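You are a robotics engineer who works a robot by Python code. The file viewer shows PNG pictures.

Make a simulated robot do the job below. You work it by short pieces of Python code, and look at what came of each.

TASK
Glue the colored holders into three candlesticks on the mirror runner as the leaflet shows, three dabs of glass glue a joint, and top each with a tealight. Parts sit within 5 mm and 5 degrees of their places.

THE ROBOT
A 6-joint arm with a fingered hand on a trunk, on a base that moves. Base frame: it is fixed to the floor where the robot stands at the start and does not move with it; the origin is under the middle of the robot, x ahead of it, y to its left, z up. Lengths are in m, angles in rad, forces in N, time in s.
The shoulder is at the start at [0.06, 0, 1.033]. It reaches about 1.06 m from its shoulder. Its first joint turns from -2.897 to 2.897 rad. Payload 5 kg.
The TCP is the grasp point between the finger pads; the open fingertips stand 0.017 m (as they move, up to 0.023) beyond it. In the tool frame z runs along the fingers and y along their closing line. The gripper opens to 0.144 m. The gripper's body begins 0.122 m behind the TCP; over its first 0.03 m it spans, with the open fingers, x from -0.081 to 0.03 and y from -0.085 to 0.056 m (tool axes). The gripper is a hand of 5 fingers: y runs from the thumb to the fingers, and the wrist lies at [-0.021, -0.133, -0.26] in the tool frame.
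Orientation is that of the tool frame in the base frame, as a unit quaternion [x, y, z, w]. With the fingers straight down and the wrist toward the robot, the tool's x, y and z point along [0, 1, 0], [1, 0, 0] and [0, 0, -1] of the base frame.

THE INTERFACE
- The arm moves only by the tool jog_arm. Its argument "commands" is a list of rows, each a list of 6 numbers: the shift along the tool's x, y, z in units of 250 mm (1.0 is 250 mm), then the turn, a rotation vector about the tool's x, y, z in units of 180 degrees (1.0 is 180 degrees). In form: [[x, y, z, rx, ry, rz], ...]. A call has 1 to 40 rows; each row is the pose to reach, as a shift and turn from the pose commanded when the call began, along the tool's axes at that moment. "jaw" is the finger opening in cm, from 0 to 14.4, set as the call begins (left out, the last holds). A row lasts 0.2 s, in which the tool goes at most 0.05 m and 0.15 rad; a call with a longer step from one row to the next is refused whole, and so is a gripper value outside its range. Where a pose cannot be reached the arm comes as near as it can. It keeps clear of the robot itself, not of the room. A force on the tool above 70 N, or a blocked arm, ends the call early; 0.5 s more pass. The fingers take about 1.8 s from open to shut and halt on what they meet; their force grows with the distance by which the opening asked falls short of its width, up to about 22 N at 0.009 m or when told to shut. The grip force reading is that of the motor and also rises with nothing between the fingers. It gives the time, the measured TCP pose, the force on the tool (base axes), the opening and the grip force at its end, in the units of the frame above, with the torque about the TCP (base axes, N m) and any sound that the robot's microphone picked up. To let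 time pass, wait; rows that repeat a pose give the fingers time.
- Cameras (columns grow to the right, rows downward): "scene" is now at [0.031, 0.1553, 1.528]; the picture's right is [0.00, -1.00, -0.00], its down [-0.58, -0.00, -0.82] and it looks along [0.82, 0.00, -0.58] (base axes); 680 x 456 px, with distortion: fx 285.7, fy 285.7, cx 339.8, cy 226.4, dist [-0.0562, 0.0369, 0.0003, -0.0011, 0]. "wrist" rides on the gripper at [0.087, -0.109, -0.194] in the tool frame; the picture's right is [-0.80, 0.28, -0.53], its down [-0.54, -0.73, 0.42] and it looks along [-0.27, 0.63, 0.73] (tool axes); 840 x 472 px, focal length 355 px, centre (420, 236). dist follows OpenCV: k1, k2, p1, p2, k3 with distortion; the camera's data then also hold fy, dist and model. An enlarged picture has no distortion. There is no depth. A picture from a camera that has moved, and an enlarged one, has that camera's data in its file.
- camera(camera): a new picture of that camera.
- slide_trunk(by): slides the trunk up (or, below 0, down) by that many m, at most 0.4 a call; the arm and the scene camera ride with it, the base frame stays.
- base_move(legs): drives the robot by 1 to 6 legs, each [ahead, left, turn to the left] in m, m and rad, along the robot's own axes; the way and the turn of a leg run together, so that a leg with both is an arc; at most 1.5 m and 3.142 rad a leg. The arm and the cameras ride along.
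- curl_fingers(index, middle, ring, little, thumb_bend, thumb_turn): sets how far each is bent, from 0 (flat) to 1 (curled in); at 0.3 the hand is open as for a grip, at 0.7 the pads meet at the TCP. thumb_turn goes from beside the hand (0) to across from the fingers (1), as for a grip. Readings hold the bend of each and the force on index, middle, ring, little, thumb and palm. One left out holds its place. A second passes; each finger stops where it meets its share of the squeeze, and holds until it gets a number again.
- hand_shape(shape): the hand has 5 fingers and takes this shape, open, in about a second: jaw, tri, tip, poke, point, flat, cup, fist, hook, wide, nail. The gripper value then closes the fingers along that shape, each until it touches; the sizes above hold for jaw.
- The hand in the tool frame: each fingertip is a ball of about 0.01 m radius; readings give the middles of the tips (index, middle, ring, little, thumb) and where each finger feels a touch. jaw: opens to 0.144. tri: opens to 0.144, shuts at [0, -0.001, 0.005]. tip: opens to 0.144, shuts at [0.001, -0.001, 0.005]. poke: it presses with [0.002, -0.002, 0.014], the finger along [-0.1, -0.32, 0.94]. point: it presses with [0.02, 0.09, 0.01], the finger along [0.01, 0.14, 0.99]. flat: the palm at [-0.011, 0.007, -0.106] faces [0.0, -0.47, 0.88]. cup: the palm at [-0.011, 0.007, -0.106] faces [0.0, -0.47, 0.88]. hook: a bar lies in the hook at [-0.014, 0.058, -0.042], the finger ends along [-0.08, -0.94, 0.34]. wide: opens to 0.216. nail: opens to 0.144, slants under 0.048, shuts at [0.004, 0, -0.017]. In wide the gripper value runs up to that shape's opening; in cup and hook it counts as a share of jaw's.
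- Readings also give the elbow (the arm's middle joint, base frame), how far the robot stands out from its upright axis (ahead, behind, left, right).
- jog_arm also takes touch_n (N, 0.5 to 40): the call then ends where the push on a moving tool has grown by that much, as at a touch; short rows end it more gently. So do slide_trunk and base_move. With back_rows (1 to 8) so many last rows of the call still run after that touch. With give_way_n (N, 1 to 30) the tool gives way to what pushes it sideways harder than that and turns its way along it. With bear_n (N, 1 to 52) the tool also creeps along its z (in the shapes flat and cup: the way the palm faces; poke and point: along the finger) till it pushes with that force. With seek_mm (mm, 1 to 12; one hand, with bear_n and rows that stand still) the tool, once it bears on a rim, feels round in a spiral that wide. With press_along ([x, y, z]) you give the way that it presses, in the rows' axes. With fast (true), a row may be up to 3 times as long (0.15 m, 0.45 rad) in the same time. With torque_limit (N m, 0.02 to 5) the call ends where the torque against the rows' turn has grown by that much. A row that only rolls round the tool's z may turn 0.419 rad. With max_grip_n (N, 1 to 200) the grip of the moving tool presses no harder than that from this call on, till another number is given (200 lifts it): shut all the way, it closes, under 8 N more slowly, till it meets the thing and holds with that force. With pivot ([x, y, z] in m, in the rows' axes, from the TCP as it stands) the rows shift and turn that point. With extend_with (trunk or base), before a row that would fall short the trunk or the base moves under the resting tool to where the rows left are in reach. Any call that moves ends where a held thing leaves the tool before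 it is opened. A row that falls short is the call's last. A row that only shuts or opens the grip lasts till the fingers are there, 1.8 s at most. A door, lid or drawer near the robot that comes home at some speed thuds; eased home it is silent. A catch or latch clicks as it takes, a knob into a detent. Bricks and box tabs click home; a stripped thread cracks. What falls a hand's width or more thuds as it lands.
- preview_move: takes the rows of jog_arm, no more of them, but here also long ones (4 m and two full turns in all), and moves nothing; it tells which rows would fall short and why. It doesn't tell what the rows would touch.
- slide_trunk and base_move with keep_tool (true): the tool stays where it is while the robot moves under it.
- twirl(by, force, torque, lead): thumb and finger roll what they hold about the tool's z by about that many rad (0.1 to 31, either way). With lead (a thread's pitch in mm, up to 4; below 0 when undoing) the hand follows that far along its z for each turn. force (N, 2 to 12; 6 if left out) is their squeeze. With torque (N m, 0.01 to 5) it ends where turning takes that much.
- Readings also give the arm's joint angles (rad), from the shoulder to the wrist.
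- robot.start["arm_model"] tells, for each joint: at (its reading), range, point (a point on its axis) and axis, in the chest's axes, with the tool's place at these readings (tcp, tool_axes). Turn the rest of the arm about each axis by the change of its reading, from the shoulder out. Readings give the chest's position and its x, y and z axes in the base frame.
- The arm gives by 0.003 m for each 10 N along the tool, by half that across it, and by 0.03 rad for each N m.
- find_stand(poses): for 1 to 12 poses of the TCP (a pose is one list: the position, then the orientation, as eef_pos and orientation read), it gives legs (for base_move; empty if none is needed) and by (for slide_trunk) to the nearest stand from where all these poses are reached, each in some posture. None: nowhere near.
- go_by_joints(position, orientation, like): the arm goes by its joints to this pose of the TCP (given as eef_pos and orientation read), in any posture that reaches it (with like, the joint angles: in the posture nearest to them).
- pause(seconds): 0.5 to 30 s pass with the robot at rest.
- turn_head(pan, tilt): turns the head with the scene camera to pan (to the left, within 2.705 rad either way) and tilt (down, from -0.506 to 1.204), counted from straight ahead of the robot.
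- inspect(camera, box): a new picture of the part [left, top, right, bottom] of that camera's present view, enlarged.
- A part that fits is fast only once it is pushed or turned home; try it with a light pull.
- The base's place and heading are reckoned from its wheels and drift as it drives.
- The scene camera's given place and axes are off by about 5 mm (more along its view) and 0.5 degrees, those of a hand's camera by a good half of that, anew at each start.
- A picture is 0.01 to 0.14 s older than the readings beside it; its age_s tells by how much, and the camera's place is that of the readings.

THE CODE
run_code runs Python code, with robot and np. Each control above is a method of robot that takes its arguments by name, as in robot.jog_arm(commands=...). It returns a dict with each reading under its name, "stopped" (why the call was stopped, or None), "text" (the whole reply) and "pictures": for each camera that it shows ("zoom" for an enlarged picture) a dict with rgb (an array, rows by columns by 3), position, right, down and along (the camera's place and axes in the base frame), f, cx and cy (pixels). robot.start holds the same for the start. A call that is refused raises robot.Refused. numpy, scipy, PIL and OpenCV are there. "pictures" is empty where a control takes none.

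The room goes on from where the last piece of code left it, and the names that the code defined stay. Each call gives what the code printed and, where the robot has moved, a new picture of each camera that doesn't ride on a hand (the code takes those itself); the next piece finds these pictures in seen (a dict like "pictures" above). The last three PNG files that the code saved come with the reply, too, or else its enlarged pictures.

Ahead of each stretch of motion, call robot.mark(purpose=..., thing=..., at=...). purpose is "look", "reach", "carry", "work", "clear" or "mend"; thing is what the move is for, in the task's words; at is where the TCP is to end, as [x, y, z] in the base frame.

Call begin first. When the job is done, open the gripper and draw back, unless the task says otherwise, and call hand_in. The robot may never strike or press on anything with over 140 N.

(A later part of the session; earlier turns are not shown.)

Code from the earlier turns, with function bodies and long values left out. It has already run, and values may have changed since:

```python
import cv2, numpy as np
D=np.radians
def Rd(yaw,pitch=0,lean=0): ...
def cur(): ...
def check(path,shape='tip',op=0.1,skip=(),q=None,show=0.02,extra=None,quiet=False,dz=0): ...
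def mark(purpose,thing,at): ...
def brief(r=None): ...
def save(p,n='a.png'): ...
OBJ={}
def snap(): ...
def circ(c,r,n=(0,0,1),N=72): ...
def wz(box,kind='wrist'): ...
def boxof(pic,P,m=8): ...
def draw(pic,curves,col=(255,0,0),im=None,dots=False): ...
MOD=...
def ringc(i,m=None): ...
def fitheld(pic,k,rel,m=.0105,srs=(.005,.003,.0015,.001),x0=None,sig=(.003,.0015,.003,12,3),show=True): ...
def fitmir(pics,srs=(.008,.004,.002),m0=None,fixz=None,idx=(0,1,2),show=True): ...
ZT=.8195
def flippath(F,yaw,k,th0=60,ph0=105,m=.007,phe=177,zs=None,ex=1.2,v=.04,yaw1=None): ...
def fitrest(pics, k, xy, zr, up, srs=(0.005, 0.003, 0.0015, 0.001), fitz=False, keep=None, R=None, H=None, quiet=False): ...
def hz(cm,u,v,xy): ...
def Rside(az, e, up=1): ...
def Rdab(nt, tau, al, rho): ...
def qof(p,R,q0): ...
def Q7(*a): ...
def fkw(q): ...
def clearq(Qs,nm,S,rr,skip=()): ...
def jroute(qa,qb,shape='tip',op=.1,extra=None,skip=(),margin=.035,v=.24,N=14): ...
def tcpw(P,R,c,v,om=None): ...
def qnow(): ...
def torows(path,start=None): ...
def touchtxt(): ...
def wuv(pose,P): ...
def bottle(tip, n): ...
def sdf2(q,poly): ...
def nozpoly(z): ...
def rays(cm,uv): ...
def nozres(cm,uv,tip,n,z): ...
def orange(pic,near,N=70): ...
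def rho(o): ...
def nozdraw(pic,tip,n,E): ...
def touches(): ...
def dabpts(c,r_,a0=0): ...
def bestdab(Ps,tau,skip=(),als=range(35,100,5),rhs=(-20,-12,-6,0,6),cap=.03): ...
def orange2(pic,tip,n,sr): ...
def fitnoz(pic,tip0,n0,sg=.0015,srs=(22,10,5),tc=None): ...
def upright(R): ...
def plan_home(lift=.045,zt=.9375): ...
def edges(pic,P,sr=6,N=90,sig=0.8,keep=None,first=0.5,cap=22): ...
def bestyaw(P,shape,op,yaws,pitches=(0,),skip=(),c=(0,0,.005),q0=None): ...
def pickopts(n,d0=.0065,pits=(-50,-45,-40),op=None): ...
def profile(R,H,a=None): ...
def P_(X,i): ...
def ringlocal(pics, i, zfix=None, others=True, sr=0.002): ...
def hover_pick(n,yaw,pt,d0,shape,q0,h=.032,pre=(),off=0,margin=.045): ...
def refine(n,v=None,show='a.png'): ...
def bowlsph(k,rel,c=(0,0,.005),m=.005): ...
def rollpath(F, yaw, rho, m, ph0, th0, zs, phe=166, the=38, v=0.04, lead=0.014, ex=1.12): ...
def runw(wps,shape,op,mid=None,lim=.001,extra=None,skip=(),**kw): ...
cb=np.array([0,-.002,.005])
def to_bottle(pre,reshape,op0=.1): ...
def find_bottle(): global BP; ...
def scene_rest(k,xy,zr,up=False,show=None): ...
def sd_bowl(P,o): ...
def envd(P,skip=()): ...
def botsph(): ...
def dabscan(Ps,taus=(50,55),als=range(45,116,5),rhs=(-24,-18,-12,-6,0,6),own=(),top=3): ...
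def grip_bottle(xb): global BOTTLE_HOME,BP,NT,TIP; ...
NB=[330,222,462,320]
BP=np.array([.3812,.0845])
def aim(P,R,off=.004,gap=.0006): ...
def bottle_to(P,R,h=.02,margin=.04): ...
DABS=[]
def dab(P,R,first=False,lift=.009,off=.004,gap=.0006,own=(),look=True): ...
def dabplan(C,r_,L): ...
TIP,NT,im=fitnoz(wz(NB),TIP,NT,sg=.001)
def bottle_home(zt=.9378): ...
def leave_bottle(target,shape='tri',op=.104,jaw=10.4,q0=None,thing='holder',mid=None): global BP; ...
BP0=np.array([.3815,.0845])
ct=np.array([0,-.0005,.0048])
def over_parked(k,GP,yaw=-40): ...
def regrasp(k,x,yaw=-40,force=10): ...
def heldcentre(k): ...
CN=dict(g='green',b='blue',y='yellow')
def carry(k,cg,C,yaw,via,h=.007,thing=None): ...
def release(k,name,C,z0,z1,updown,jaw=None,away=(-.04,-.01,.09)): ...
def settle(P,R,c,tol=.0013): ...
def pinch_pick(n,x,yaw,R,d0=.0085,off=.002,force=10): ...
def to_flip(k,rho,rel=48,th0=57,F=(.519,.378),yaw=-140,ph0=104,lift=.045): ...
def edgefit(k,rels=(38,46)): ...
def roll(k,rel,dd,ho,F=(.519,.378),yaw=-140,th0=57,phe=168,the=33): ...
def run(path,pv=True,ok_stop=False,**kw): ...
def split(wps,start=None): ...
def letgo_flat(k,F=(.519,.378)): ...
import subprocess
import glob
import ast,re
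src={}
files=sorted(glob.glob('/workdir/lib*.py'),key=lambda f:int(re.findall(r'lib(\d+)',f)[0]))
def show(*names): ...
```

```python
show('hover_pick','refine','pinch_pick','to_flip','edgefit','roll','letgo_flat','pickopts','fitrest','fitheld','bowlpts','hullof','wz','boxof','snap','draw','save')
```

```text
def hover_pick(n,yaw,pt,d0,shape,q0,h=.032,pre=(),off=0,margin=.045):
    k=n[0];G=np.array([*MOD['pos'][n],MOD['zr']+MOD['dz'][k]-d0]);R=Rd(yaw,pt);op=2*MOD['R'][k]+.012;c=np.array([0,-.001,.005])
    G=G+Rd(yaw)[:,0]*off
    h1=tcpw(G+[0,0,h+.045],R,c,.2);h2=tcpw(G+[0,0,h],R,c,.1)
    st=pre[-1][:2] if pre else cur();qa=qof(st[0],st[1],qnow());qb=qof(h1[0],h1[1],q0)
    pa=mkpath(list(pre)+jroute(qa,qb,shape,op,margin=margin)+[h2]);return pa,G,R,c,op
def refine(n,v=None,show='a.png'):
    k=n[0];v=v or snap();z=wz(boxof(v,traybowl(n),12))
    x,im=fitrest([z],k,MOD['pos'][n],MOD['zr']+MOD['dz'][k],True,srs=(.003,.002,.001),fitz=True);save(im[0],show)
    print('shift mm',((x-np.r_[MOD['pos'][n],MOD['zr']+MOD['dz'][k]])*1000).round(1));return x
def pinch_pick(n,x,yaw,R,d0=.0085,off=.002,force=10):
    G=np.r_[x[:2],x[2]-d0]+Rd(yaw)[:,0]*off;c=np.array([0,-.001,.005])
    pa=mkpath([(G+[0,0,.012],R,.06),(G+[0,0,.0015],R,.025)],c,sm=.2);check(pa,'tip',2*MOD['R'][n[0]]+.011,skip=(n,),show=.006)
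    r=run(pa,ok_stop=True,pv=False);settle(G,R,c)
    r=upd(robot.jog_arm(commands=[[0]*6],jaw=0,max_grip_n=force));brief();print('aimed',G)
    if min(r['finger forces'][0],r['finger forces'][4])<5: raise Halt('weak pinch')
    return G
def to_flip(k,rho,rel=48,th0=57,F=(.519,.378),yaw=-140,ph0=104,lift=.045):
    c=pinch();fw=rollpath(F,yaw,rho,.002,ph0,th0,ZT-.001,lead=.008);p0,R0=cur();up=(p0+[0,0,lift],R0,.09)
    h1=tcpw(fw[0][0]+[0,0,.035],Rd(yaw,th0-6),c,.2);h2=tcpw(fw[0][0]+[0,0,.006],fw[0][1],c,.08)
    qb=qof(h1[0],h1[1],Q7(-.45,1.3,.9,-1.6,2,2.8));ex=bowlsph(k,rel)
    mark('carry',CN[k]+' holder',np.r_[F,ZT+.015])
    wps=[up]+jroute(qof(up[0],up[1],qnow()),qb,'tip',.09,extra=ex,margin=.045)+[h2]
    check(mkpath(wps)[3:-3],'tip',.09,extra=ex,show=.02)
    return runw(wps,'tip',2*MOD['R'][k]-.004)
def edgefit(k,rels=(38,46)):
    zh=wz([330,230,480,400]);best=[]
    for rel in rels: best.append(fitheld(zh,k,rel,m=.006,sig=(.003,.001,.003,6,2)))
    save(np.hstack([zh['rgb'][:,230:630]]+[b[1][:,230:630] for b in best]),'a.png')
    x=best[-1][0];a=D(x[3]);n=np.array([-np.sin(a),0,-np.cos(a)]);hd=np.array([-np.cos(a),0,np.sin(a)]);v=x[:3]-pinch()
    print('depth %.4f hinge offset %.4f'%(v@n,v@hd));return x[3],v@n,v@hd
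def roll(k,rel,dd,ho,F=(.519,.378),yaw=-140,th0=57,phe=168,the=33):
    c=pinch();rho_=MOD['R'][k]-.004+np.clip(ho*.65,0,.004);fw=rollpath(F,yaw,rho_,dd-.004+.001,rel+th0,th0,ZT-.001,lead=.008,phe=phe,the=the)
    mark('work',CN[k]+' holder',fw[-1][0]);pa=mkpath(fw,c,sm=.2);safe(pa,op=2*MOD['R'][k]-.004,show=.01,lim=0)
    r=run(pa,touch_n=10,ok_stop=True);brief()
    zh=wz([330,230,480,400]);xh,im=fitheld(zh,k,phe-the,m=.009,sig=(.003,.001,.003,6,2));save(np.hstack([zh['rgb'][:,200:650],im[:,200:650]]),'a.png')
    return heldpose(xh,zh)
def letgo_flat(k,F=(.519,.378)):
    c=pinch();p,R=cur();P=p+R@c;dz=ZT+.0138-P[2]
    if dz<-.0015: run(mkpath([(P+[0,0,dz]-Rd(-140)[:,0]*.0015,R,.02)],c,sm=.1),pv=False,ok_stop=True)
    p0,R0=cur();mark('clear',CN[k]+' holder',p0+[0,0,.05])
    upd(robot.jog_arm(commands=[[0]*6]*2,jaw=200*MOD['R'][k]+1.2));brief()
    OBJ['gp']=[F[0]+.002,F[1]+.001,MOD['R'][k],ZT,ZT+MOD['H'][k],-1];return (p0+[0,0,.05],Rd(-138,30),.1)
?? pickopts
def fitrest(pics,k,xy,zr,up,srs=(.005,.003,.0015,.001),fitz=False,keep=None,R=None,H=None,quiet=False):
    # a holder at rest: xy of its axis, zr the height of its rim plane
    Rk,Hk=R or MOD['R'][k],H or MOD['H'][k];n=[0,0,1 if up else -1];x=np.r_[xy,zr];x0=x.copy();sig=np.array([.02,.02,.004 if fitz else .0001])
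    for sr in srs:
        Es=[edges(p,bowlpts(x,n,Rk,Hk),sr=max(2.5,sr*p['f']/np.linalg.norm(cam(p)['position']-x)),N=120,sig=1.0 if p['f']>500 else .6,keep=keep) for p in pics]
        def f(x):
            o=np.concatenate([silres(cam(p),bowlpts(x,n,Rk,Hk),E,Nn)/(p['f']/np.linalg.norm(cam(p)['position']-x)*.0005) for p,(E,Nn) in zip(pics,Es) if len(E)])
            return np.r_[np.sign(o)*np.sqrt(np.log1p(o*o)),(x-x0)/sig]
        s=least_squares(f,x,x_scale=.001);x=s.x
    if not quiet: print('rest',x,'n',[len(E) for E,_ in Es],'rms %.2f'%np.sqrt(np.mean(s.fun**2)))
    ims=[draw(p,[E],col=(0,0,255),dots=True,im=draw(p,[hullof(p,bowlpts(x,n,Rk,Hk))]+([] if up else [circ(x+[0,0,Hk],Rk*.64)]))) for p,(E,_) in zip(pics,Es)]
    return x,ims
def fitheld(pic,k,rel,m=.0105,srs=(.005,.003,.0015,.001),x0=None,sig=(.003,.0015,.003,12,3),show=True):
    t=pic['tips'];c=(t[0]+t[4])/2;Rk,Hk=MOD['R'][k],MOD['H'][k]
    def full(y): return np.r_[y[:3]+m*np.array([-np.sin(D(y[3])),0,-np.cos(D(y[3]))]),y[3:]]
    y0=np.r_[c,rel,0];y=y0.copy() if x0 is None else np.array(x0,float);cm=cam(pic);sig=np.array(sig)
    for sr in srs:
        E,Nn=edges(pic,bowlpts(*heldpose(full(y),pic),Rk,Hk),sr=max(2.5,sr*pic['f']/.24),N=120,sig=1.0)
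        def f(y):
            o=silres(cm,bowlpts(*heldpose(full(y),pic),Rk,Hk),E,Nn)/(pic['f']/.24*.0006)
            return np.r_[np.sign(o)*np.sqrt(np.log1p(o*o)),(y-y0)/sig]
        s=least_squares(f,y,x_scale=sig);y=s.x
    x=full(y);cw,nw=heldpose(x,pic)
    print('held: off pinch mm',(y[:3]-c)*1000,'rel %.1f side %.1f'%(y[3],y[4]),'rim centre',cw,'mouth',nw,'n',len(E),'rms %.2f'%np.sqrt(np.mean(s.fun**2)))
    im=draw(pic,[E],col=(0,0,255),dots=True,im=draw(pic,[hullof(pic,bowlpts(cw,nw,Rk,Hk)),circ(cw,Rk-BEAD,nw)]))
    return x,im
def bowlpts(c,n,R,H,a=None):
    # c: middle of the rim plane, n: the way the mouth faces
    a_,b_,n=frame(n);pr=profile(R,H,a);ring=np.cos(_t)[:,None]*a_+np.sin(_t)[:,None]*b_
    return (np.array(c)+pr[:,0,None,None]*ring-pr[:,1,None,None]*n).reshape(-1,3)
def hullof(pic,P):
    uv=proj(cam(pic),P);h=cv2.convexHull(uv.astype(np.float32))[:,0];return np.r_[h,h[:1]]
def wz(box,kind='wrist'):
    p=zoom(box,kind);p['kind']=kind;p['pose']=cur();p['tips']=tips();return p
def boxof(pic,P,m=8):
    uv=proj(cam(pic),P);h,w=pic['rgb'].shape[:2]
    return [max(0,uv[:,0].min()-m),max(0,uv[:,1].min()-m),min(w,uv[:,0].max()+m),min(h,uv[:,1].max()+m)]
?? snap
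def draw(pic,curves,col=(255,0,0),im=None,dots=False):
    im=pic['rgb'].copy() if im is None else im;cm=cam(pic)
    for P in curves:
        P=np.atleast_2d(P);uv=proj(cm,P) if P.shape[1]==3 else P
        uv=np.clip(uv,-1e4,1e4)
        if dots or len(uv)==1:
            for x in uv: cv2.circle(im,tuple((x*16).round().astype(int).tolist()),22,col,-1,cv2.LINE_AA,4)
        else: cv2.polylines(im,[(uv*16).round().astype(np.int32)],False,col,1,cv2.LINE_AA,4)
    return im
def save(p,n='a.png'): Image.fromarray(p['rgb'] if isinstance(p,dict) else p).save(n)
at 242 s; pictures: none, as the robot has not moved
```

```python
show('Rd','Rside','Rdab','cur','tips','pinch','upd','brief','mark','aim','botsph','upright','split','rollpath','bowlsph','profile','traybowl','heldpose','envd','sd_leaf','T','B','edges','silres')
import inspect as _ins
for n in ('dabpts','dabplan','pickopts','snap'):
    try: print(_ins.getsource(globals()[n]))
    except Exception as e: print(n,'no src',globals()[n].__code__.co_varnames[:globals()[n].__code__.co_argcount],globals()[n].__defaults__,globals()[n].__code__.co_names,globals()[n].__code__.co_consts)
print(MOD);print(OBJ);print(ct,cb,TIP,NT,BP,BP0,CN,DABS)
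print(cur(),qnow())
```

```text
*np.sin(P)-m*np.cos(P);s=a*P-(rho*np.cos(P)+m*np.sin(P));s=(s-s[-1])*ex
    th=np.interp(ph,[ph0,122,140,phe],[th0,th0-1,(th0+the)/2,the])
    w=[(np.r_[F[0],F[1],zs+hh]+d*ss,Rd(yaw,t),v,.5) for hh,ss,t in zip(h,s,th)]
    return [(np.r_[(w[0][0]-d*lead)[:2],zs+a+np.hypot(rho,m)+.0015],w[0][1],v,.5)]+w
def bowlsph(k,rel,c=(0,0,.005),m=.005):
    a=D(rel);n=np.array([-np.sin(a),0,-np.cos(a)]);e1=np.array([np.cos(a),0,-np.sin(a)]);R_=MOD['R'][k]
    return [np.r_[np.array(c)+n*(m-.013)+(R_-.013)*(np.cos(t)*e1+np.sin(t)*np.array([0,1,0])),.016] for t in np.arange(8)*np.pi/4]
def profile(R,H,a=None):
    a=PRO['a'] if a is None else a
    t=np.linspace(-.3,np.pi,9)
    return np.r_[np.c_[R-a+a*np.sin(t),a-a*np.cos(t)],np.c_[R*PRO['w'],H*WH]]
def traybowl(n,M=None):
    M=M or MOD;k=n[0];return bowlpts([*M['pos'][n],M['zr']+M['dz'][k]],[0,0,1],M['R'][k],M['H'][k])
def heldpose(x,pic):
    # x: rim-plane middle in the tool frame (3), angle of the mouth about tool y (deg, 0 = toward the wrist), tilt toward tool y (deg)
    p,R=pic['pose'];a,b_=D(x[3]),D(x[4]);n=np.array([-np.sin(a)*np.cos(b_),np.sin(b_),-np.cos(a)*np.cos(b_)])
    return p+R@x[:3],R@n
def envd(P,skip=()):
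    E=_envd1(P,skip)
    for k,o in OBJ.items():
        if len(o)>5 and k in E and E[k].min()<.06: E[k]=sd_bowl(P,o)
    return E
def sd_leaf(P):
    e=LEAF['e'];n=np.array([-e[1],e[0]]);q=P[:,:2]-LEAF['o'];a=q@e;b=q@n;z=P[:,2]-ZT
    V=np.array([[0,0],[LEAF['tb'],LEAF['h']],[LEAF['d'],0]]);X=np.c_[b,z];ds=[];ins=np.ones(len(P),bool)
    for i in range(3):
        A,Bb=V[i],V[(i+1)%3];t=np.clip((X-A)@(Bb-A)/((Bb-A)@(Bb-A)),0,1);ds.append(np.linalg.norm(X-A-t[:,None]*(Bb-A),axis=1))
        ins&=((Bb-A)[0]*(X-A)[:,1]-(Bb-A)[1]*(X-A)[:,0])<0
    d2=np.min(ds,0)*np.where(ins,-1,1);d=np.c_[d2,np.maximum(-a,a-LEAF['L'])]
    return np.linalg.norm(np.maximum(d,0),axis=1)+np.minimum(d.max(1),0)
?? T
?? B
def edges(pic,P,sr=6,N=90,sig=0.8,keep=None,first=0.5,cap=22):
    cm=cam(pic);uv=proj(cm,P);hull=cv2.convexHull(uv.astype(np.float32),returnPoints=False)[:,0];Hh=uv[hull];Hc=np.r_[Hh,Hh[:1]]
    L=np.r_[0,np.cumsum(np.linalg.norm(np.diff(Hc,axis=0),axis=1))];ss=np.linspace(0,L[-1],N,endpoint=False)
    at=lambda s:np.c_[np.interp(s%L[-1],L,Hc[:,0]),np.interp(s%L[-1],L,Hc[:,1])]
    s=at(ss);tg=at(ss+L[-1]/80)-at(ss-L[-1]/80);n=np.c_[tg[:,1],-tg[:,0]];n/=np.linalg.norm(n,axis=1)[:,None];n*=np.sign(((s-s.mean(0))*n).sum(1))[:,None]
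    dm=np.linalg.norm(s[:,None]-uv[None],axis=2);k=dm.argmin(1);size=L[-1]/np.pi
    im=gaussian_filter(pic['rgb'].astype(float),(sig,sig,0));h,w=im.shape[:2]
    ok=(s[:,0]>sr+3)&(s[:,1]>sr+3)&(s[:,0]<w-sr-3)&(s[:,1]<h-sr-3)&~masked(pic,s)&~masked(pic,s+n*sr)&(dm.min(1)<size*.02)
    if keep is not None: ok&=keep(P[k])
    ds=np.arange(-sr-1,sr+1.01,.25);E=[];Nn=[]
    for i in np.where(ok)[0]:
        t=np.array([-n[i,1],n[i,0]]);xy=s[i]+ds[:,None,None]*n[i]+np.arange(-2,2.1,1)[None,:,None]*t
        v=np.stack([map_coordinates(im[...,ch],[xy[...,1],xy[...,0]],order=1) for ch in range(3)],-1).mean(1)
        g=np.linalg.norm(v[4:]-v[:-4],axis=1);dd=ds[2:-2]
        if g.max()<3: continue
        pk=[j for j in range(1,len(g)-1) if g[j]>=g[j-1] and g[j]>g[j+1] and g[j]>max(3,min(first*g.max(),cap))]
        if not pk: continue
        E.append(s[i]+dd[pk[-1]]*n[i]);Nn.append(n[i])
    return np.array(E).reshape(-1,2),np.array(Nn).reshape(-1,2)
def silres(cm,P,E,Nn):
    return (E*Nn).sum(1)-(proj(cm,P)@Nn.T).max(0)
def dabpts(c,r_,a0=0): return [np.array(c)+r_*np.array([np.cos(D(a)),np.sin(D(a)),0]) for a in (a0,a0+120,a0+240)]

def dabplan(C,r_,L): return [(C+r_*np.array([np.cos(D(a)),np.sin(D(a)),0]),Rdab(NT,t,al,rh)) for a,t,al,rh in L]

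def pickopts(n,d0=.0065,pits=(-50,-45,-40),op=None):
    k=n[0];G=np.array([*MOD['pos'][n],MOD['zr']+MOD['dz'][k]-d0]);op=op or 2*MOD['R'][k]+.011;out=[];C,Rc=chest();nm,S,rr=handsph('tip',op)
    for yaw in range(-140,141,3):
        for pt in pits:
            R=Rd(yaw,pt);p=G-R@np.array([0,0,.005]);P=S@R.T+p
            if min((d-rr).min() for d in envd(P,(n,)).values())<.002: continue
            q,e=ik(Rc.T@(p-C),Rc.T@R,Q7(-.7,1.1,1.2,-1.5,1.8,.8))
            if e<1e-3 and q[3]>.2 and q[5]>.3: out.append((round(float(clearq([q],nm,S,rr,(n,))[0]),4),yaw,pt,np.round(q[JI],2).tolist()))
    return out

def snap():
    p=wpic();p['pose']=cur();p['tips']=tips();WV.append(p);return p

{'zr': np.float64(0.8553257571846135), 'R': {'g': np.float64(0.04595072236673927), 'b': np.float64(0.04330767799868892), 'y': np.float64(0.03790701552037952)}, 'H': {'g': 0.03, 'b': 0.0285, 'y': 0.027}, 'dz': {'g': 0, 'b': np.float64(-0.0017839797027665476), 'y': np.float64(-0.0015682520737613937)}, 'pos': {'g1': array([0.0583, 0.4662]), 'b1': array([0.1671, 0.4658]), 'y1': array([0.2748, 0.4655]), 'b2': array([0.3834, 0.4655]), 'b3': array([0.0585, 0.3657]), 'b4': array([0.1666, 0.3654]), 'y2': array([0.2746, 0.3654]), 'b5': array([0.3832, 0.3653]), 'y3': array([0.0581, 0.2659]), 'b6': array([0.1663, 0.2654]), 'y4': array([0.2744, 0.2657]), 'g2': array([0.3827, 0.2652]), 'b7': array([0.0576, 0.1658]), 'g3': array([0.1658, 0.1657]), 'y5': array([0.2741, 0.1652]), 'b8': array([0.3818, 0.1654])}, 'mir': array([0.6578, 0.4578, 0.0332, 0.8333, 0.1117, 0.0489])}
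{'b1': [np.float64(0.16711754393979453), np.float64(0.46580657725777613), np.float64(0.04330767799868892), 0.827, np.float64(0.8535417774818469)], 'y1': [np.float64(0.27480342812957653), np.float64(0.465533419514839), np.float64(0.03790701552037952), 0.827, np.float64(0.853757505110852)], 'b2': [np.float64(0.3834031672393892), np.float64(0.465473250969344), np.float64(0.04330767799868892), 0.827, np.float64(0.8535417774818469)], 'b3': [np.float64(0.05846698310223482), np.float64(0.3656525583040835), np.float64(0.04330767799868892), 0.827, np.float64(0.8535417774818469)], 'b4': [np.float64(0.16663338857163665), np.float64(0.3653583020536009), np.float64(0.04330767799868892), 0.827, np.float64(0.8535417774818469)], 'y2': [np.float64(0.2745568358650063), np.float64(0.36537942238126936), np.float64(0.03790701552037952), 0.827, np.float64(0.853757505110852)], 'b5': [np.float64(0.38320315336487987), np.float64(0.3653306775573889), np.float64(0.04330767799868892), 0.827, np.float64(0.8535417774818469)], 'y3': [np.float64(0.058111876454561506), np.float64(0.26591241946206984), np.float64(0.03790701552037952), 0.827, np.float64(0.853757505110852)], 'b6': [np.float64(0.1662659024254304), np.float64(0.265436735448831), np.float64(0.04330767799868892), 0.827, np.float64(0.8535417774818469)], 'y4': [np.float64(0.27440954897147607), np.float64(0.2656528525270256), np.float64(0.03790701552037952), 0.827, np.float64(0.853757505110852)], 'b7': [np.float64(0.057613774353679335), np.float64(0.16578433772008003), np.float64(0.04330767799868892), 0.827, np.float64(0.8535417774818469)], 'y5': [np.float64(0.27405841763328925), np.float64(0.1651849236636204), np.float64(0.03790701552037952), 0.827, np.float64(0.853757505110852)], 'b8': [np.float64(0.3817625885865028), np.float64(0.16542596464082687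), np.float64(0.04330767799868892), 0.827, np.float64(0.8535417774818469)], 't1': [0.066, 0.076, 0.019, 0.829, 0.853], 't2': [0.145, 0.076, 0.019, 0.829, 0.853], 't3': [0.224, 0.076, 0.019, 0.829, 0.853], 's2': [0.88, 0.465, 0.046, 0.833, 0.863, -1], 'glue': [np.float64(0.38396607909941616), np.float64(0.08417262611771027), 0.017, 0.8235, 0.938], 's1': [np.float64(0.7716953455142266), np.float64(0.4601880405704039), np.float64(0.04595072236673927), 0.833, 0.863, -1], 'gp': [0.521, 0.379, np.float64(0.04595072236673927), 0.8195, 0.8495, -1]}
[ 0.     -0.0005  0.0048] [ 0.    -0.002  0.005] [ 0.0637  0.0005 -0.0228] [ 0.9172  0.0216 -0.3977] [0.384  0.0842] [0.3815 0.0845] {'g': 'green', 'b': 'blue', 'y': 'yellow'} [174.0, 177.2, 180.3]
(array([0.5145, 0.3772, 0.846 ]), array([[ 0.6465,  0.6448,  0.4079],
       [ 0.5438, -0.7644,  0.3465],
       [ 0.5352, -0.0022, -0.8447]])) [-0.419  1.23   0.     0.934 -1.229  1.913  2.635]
at 242 s; pictures: none, as the robot has not moved
```

```python
show('Rd','Rside','Rdab','cur','tips','pinch','upd','brief','mark','aim','botsph','upright','split','rollpath','sd_bowl','masked')
v=snap();save(v,'a.png')
sv=robot.camera(camera='scene')['pictures']['scene'];save(sv,'b.png')
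```

```text
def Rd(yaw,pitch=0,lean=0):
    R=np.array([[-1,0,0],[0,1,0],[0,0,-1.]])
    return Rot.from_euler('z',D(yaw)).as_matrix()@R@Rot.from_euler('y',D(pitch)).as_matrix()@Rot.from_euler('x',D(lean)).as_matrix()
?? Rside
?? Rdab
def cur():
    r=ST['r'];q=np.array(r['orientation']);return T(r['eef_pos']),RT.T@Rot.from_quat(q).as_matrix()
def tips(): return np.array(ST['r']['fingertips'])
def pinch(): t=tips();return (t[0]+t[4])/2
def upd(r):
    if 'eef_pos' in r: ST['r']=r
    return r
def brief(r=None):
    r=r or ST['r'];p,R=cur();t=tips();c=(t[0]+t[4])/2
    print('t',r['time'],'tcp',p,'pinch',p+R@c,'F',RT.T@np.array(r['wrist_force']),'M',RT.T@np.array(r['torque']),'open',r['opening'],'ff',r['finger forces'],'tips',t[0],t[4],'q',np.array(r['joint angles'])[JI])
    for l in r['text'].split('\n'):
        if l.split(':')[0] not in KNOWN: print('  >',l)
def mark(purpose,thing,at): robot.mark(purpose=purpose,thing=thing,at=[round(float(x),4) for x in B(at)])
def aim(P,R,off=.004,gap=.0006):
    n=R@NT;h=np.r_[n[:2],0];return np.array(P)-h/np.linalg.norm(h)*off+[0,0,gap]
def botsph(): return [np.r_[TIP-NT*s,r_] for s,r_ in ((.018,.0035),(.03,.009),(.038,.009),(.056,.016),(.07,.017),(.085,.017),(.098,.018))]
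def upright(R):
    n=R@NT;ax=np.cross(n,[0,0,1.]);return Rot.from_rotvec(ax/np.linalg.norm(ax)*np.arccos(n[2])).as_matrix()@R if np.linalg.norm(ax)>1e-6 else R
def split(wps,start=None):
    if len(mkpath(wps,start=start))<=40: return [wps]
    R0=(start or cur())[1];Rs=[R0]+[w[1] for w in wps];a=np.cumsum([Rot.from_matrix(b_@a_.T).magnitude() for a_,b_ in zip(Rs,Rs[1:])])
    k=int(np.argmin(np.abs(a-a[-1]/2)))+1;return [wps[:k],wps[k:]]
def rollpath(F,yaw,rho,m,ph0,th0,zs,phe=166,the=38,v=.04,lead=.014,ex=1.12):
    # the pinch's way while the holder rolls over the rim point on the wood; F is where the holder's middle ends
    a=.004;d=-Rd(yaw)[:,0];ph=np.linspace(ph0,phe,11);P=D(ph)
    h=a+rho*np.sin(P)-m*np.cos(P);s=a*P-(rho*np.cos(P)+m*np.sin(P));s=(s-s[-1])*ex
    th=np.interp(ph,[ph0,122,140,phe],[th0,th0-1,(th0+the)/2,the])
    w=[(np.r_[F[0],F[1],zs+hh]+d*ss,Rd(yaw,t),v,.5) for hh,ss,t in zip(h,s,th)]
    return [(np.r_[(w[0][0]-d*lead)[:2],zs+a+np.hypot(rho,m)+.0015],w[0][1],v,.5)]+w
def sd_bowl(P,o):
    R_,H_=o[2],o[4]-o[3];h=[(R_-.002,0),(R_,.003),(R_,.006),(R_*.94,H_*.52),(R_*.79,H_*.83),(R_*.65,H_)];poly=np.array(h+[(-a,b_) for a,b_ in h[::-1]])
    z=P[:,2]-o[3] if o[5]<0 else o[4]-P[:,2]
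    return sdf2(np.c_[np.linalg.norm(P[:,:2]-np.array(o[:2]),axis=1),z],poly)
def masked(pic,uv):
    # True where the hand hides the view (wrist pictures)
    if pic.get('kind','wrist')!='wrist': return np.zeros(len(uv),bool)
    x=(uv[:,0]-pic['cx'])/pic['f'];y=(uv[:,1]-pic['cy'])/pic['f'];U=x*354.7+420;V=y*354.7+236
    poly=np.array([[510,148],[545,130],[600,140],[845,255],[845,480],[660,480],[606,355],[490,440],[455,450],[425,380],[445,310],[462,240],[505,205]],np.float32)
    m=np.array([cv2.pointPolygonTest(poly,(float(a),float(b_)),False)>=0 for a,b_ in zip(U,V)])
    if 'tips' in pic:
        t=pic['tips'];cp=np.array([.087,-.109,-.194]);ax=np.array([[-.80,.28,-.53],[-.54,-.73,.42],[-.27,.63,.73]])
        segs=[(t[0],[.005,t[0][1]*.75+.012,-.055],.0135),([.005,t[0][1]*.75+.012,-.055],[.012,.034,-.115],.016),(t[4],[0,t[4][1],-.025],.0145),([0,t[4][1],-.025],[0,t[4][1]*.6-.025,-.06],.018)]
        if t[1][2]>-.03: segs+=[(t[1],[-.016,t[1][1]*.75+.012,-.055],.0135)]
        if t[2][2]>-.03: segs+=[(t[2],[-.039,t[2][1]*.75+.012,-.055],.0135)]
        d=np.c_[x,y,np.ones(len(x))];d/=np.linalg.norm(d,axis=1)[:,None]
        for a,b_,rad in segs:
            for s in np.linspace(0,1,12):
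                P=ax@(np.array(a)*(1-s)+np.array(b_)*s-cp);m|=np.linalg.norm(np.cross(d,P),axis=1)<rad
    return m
at 242 s; pictures: a.png, b.png
```

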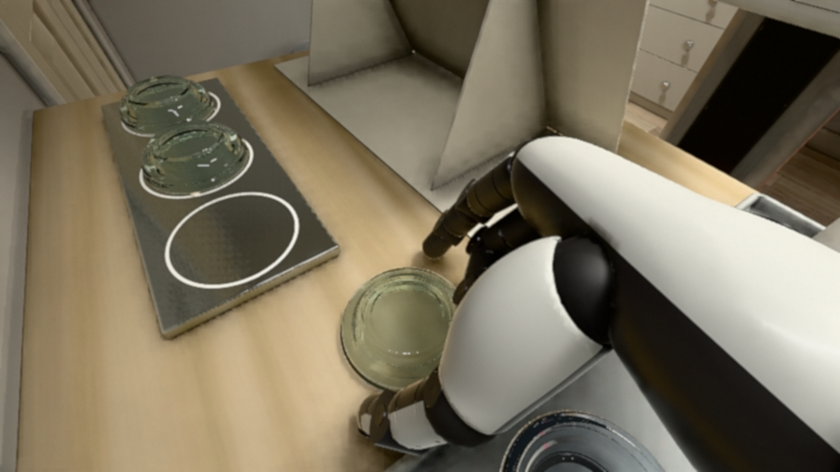

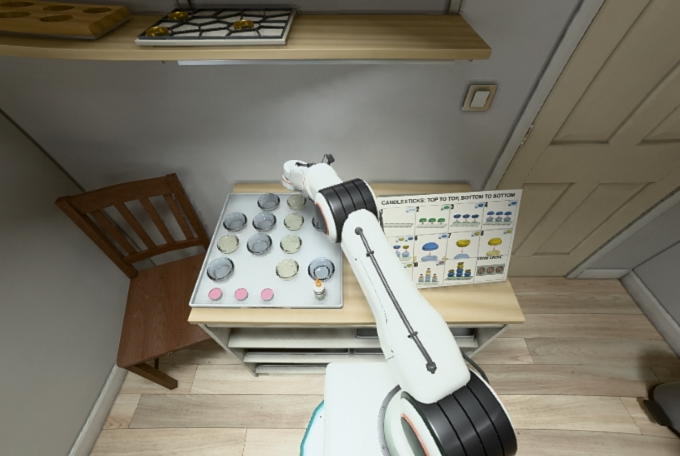

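```python
z=wz([320,250,480,410]);x,im=fitrest([z],'g',[.522,.379],ZT,False,srs=(.006,.003,.0015));save(im[0],'c.png')
OBJ['gp'][:2]=list(x[:2])
p0,R0=cur();mark('clear','green holder',p0+[0,0,.045])
to_bottle([(p0+[0,0,.045],Rd(-138,30),.1)],True);brief()
xb,im=find_bottle();save(im,'a.png')
GP=scene_rest('g',x[:2],ZT,show='b.png')
```

```text
rest [0.5181 0.3811 0.8195] n [62] rms 0.77
rows 54 ikerr 0.0000 maxdq 0.12 q_end [-1.39  0.85  2.1  -1.36  1.68 -2.45] |q6|min 1.55 {'gp': (0.0185, 'ttip', 0)}
t 256.5 tcp [0.3752 0.0245 0.9036] pinch [0.3758 0.0313 0.9076] F [ 0.4458 -0.4015  0.5   ] M [-0.0134 -0.0149  0.    ] open 0.0643 ff [0.1, 0.0, 0.0, 0.1, 0.1, 0.1] tips [0.012  0.0415 0.0061] [ 0.0003 -0.0426  0.0038] q [-1.389  0.853  2.105 -1.368  1.667 -2.447]
bottle [0.3844 0.0857 0.9377] shift mm [0.4 1.6] 80
rest [0.5185 0.38   0.8195] n [119] rms 0.66
at 256 s; pictures: scene, c.png, a.png, b.png
```

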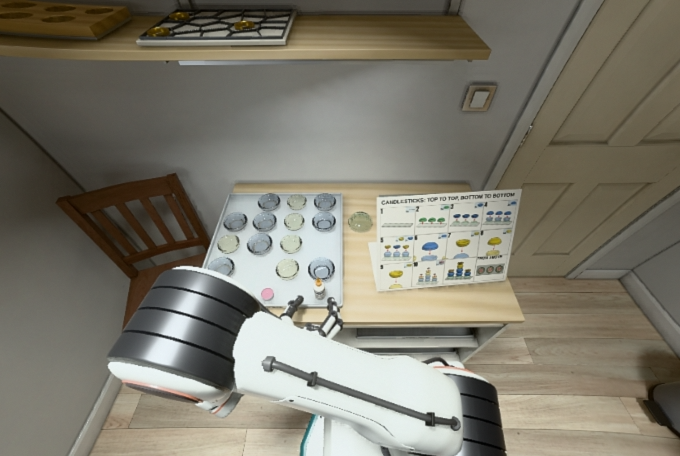

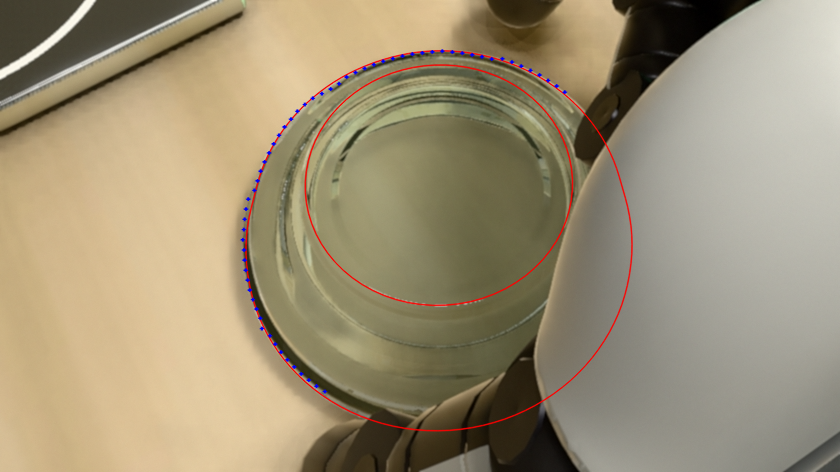

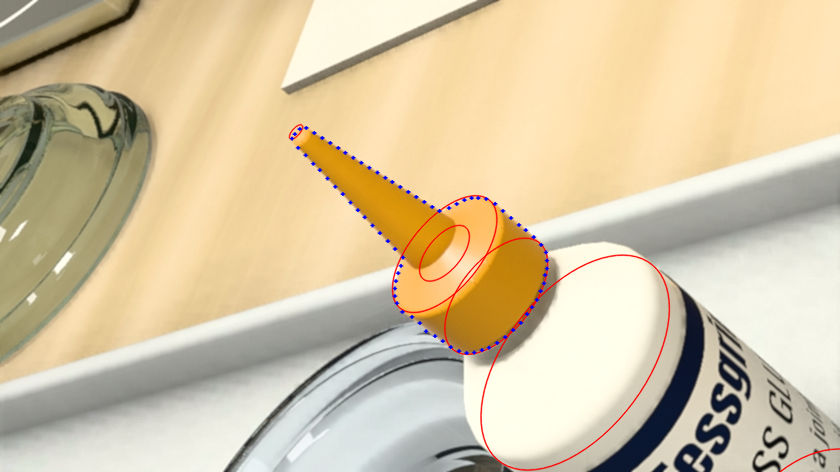

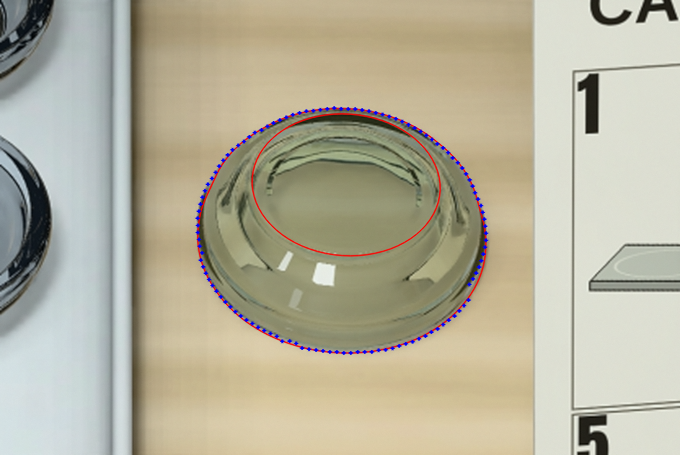

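```python
z1=wz([370,188,450,242],'scene');z2=wz([445,188,525,242],'scene');z3=wz([375,232,455,292],'scene');z4=wz([440,228,520,288],'scene')
def pad(im,h=460,w=690):
    o=np.zeros((h,w,3),np.uint8);o[:im.shape[0],:im.shape[1]]=im[:h,:w];return o
save(np.vstack([np.hstack([pad(z1['rgb']),pad(z2['rgb'])]),np.hstack([pad(z3['rgb']),pad(z4['rgb'])])]),'a.png')
```

```text
at 256 s; pictures: a.png
```

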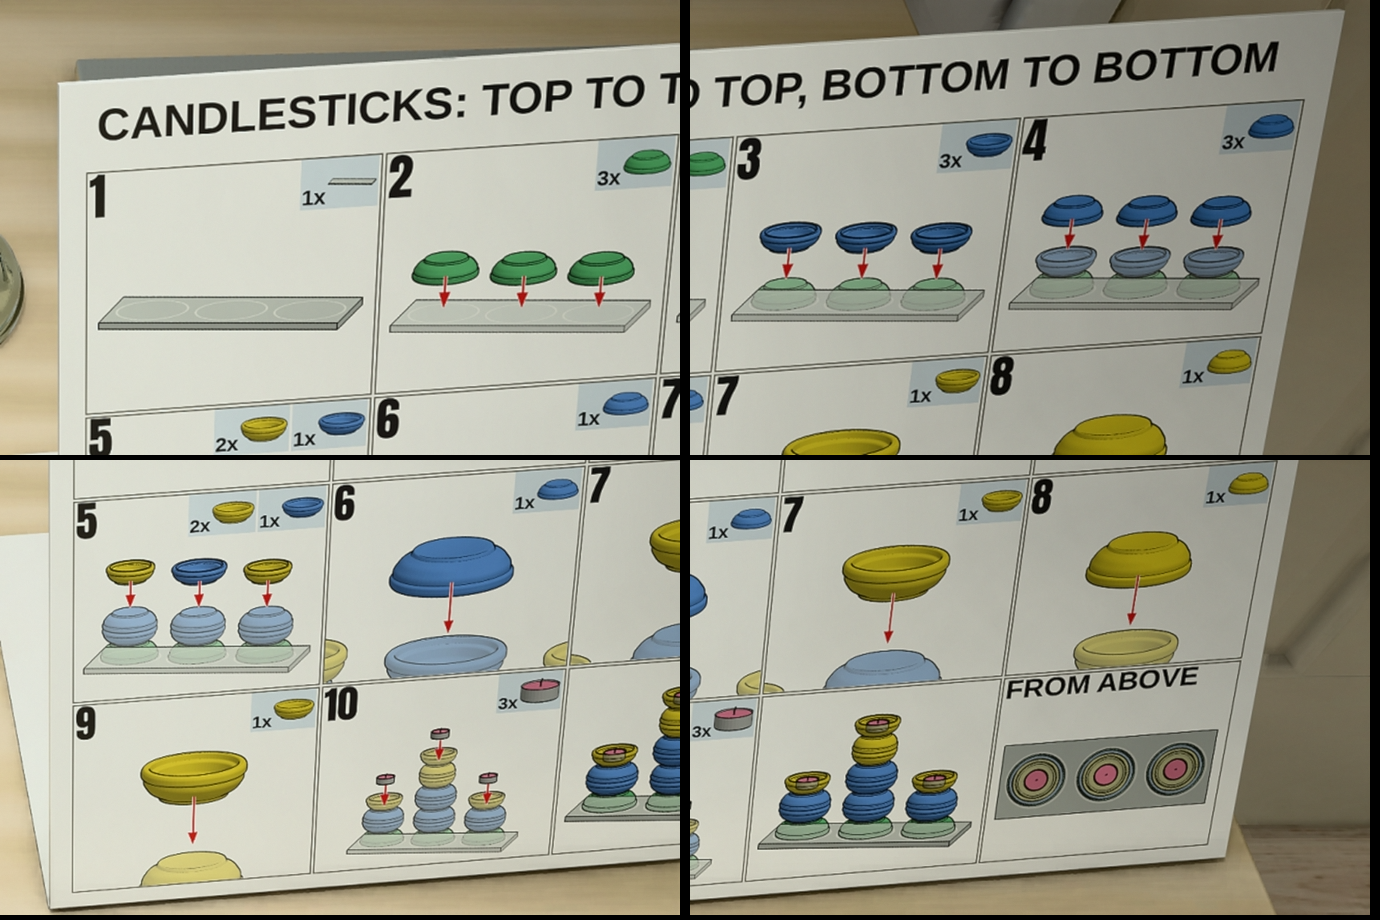

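```python
OBJ['gp'][:2]=list(GP[:2])
im=grip_bottle(xb);save(im,'a.png')
C=ringc(0)
for a0 in (45,60,90):
    print(a0,dabscan([p for p in dabpts(C,.0415,a0)],top=4))
for a in (45,165,285):
    print(a,dabscan([C+.0415*np.array([np.cos(D(a)),np.sin(D(a)),0])],top=6))
```

```text
rows 7 ikerr 0.0000 maxdq 0.03 q_end [-1.25  0.96  2.04 -1.49  1.62 -2.41] |q6|min 1.62 {'table': (0.0064, 'lPIP', 6), 'trayrim': (0.0105, 'mtip', 6)}
t 260.6 tcp [0.3851 0.082  0.8688] pinch [0.3818 0.0901 0.8728] F [ 0.4832  0.2377 -0.3   ] M [-0.    0.    0.01] open 0.025 ff [2.1, 2.5, 0.0, 0.1, 4.5, 0.1] tips [0.0125 0.0198 0.0063] [ 0.0003 -0.0292  0.0047] q [-1.246  0.962  2.035 -1.489  1.62  -2.412]
  > mean force: [-0.04, 0.13, 0.01]
  > touch: [[0.0109, 0.0125, 0.0037], [-0.0124, 0.0127, 0.0066], -, -, [-0.0002, -0.0203, 0.0043]]
nozzle tip [ 0.0662 -0.0032 -0.0225] e 21.4 side 0.3 n 80 rms 0.29 world [0.3823 0.0854 0.9387]
45 [(0.0145, 50, 55, 6), (0.0108, 50, 60, 6), (0.0097, 50, 65, 0), (0.009, 50, 70, -6)]
60 [(0.0074, 50, 55, 6), (0.0049, 50, 105, -24), (0.0046, 50, 110, -24), (0.0044, 50, 100, -24)]
90 [(0.0027, 50, 110, -24), (0.0018, 50, 105, -24), (0.0004, 50, 105, -18), (-0.0004, 50, 100, -18)]
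45 [(0.0221, 50, 50, 6), (0.022, 55, 45, 0), (0.021, 50, 45, 6), (0.02, 55, 50, 0), (0.019, 55, 45, 6), (0.019, 50, 55, 6)]
165 [(0.0241, 50, 110, -18), (0.0241, 50, 105, -18), (0.0241, 50, 105, -24), (0.0241, 50, 100, -12), (0.0241, 50, 100, -18), (0.0241, 50, 100, -24)]
285 [(0.0168, 50, 115, -24), (0.0154, 50, 115, -18), (0.0146, 50, 115, -12), (0.0145, 50, 55, 6), (0.014, 50, 110, -24), (0.0128, 55, 115, -24)]
at 261 s; pictures: scene, a.png
```

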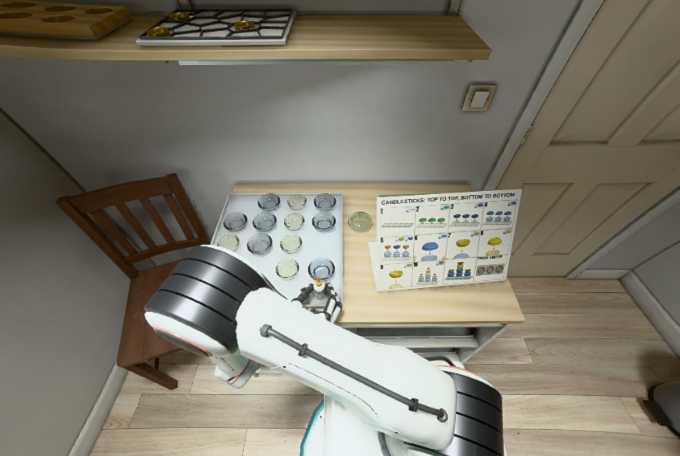

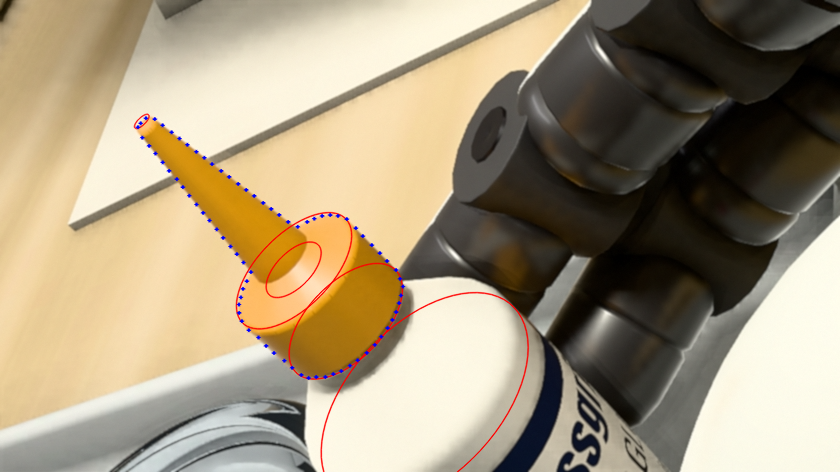

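```python
C=ringc(0);L=[(45,50,55,6),(165,50,55,6),(285,50,55,6)]
PL=dabplan(C,.0415,L);print('nozzle dir',PL[0][1]@NT,'tool z',PL[0][1][:,2])
for P,R in PL: check([(aim(P,R)-R@TIP,R)],'tri',.03,extra=botsph()[1:],skip=('mirror',),q=Q7(.1,1.1,1.1,-1.5,.9,0),show=.03)
bottle_to(*PL[0]);brief()
TIP,NT,im=fitnoz(wz(NB),TIP,NT,sg=.001)
v=snap();z=wz(boxof(v,circ(C,.05),10));Cl=ringlocal([z],0)
save(draw(z,[circ(Cl,.0489),circ(Cl,.0415)]),'a.png');save(v,'b.png')
```

```text
nozzle dir [-0.6275 -0.4394 -0.6428] tool z [ 0.9341  0.0185 -0.3564]
rows 1 ikerr 0.0000 maxdq 0.21 q_end [-0.11  1.18  1.07 -1.62  0.92  0.01] |q6|min 0.92 {'table': (0.0247, 'held', 0), 'wall': (0.0199, 'lPIP', 0), 'leaflet': (0.0284, 'forearm', 0), 's1': (0.019, 'held', 0)}
rows 1 ikerr 0.0000 maxdq 0.32 q_end [-0.22  1.15  1.11 -1.61  1.01  0.03] |q6|min 1.01 {'table': (0.0247, 'held', 0)}
rows 1 ikerr 0.0000 maxdq 0.31 q_end [-0.16  1.    1.41 -1.77  0.93  0.25] |q6|min 0.93 {'table': (0.0247, 'held', 0), 'leaflet': (0.0165, 'forearm', 0), 's1': (0.0123, 'held', 0)}
rows 30 ikerr 0.0000 maxdq 0.15 q_end [-0.11  1.14  1.09 -1.6   0.92 -0.02] |q6|min 0.92 {'wall': (0.0198, 'lPIP', 27)}
t 267.9 tcp [0.7317 0.5224 0.8999] pinch [0.7358 0.5153 0.8947] F [ 0.2008  0.2229 -0.7   ] M [ 0.0364 -0.0193  0.02  ] open 0.0243 ff [1.8, 2.8, 0.1, 0.1, 4.4, 0.0] tips [0.0125 0.0198 0.0063] [ 0.0003 -0.0292  0.0047] q [-0.117  1.124  1.103 -1.609  0.927 -0.009]
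  > touch: [[0.0126, 0.0115, 0.0039], [-0.0121, 0.0123, 0.0063], -, -, [-0.0008, -0.0189, 0.0044]]
nozzle tip [ 0.0646 -0.0042 -0.0262] e 24.5 side -0.6 n 18 rms 0.75 world [0.6884 0.4878 0.8576]
ring 0 [0.657  0.4575 0.8355] shift mm [-0.8 -0.3  2.2] n [(0, 82), (1, 21), (2, 0)]
at 268 s; pictures: scene, a.png, b.png
```

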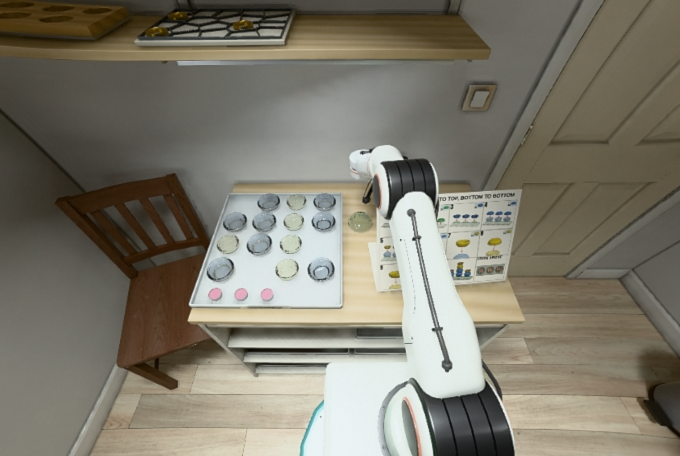

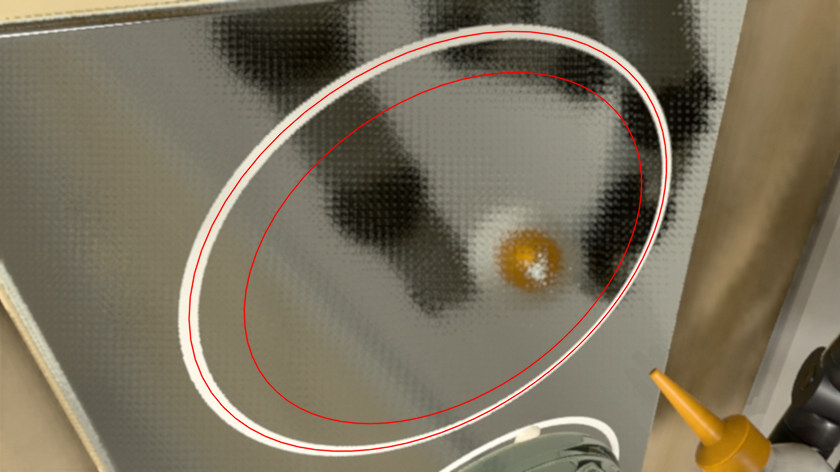

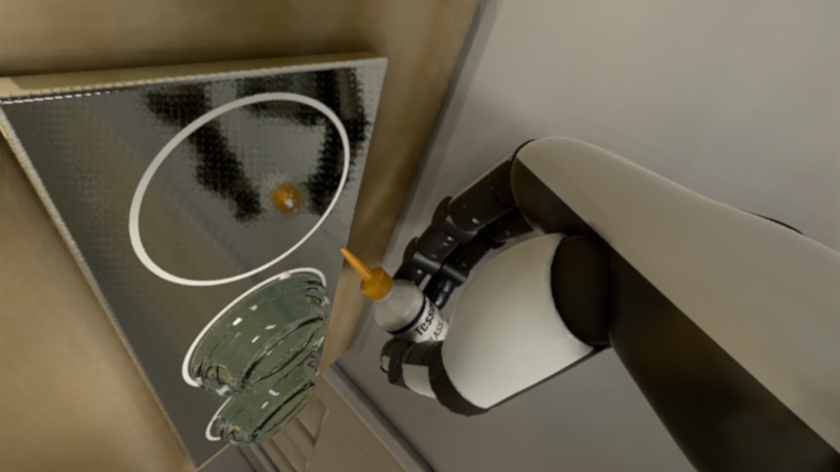

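```python
save(im,'a.png');show('fitnoz','orange2');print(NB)
```

```text
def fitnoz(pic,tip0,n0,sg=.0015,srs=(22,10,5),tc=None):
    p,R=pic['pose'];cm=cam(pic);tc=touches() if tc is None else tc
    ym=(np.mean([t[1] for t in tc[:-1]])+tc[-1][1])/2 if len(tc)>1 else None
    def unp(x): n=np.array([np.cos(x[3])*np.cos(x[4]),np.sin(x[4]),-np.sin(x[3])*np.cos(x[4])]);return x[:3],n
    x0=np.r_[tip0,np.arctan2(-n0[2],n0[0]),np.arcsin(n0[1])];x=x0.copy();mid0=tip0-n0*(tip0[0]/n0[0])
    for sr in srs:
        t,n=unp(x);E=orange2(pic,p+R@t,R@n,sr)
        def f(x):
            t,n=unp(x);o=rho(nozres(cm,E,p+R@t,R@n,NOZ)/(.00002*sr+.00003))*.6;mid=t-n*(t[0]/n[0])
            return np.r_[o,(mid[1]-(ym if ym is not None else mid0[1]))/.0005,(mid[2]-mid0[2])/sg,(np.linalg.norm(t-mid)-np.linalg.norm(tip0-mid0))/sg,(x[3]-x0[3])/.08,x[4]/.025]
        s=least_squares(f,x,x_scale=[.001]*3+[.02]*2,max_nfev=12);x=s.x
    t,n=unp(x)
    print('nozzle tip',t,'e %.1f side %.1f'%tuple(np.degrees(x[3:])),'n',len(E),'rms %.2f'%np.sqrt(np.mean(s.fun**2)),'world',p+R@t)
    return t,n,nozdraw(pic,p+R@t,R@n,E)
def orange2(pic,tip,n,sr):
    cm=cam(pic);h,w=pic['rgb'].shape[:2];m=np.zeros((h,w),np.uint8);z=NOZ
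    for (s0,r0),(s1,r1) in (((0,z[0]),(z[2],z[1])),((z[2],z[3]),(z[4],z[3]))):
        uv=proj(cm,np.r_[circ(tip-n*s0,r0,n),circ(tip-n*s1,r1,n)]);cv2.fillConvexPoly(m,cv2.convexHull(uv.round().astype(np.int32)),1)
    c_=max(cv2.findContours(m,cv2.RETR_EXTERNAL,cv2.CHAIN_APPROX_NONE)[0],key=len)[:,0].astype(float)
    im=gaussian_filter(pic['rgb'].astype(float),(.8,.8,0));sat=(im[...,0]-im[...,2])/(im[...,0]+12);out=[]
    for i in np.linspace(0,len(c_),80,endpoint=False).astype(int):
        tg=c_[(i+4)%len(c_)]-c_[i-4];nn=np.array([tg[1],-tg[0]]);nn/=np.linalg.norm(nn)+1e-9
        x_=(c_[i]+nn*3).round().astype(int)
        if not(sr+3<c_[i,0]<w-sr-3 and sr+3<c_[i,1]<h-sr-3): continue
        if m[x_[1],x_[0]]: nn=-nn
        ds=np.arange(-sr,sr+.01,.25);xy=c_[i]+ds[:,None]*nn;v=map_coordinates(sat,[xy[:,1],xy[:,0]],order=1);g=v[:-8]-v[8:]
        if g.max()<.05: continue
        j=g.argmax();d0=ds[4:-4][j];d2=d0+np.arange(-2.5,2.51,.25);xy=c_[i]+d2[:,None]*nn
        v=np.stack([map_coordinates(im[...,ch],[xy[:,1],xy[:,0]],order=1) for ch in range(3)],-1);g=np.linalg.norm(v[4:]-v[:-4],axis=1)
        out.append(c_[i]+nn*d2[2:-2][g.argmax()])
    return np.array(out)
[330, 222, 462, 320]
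at 268 s; pictures: a.png
```

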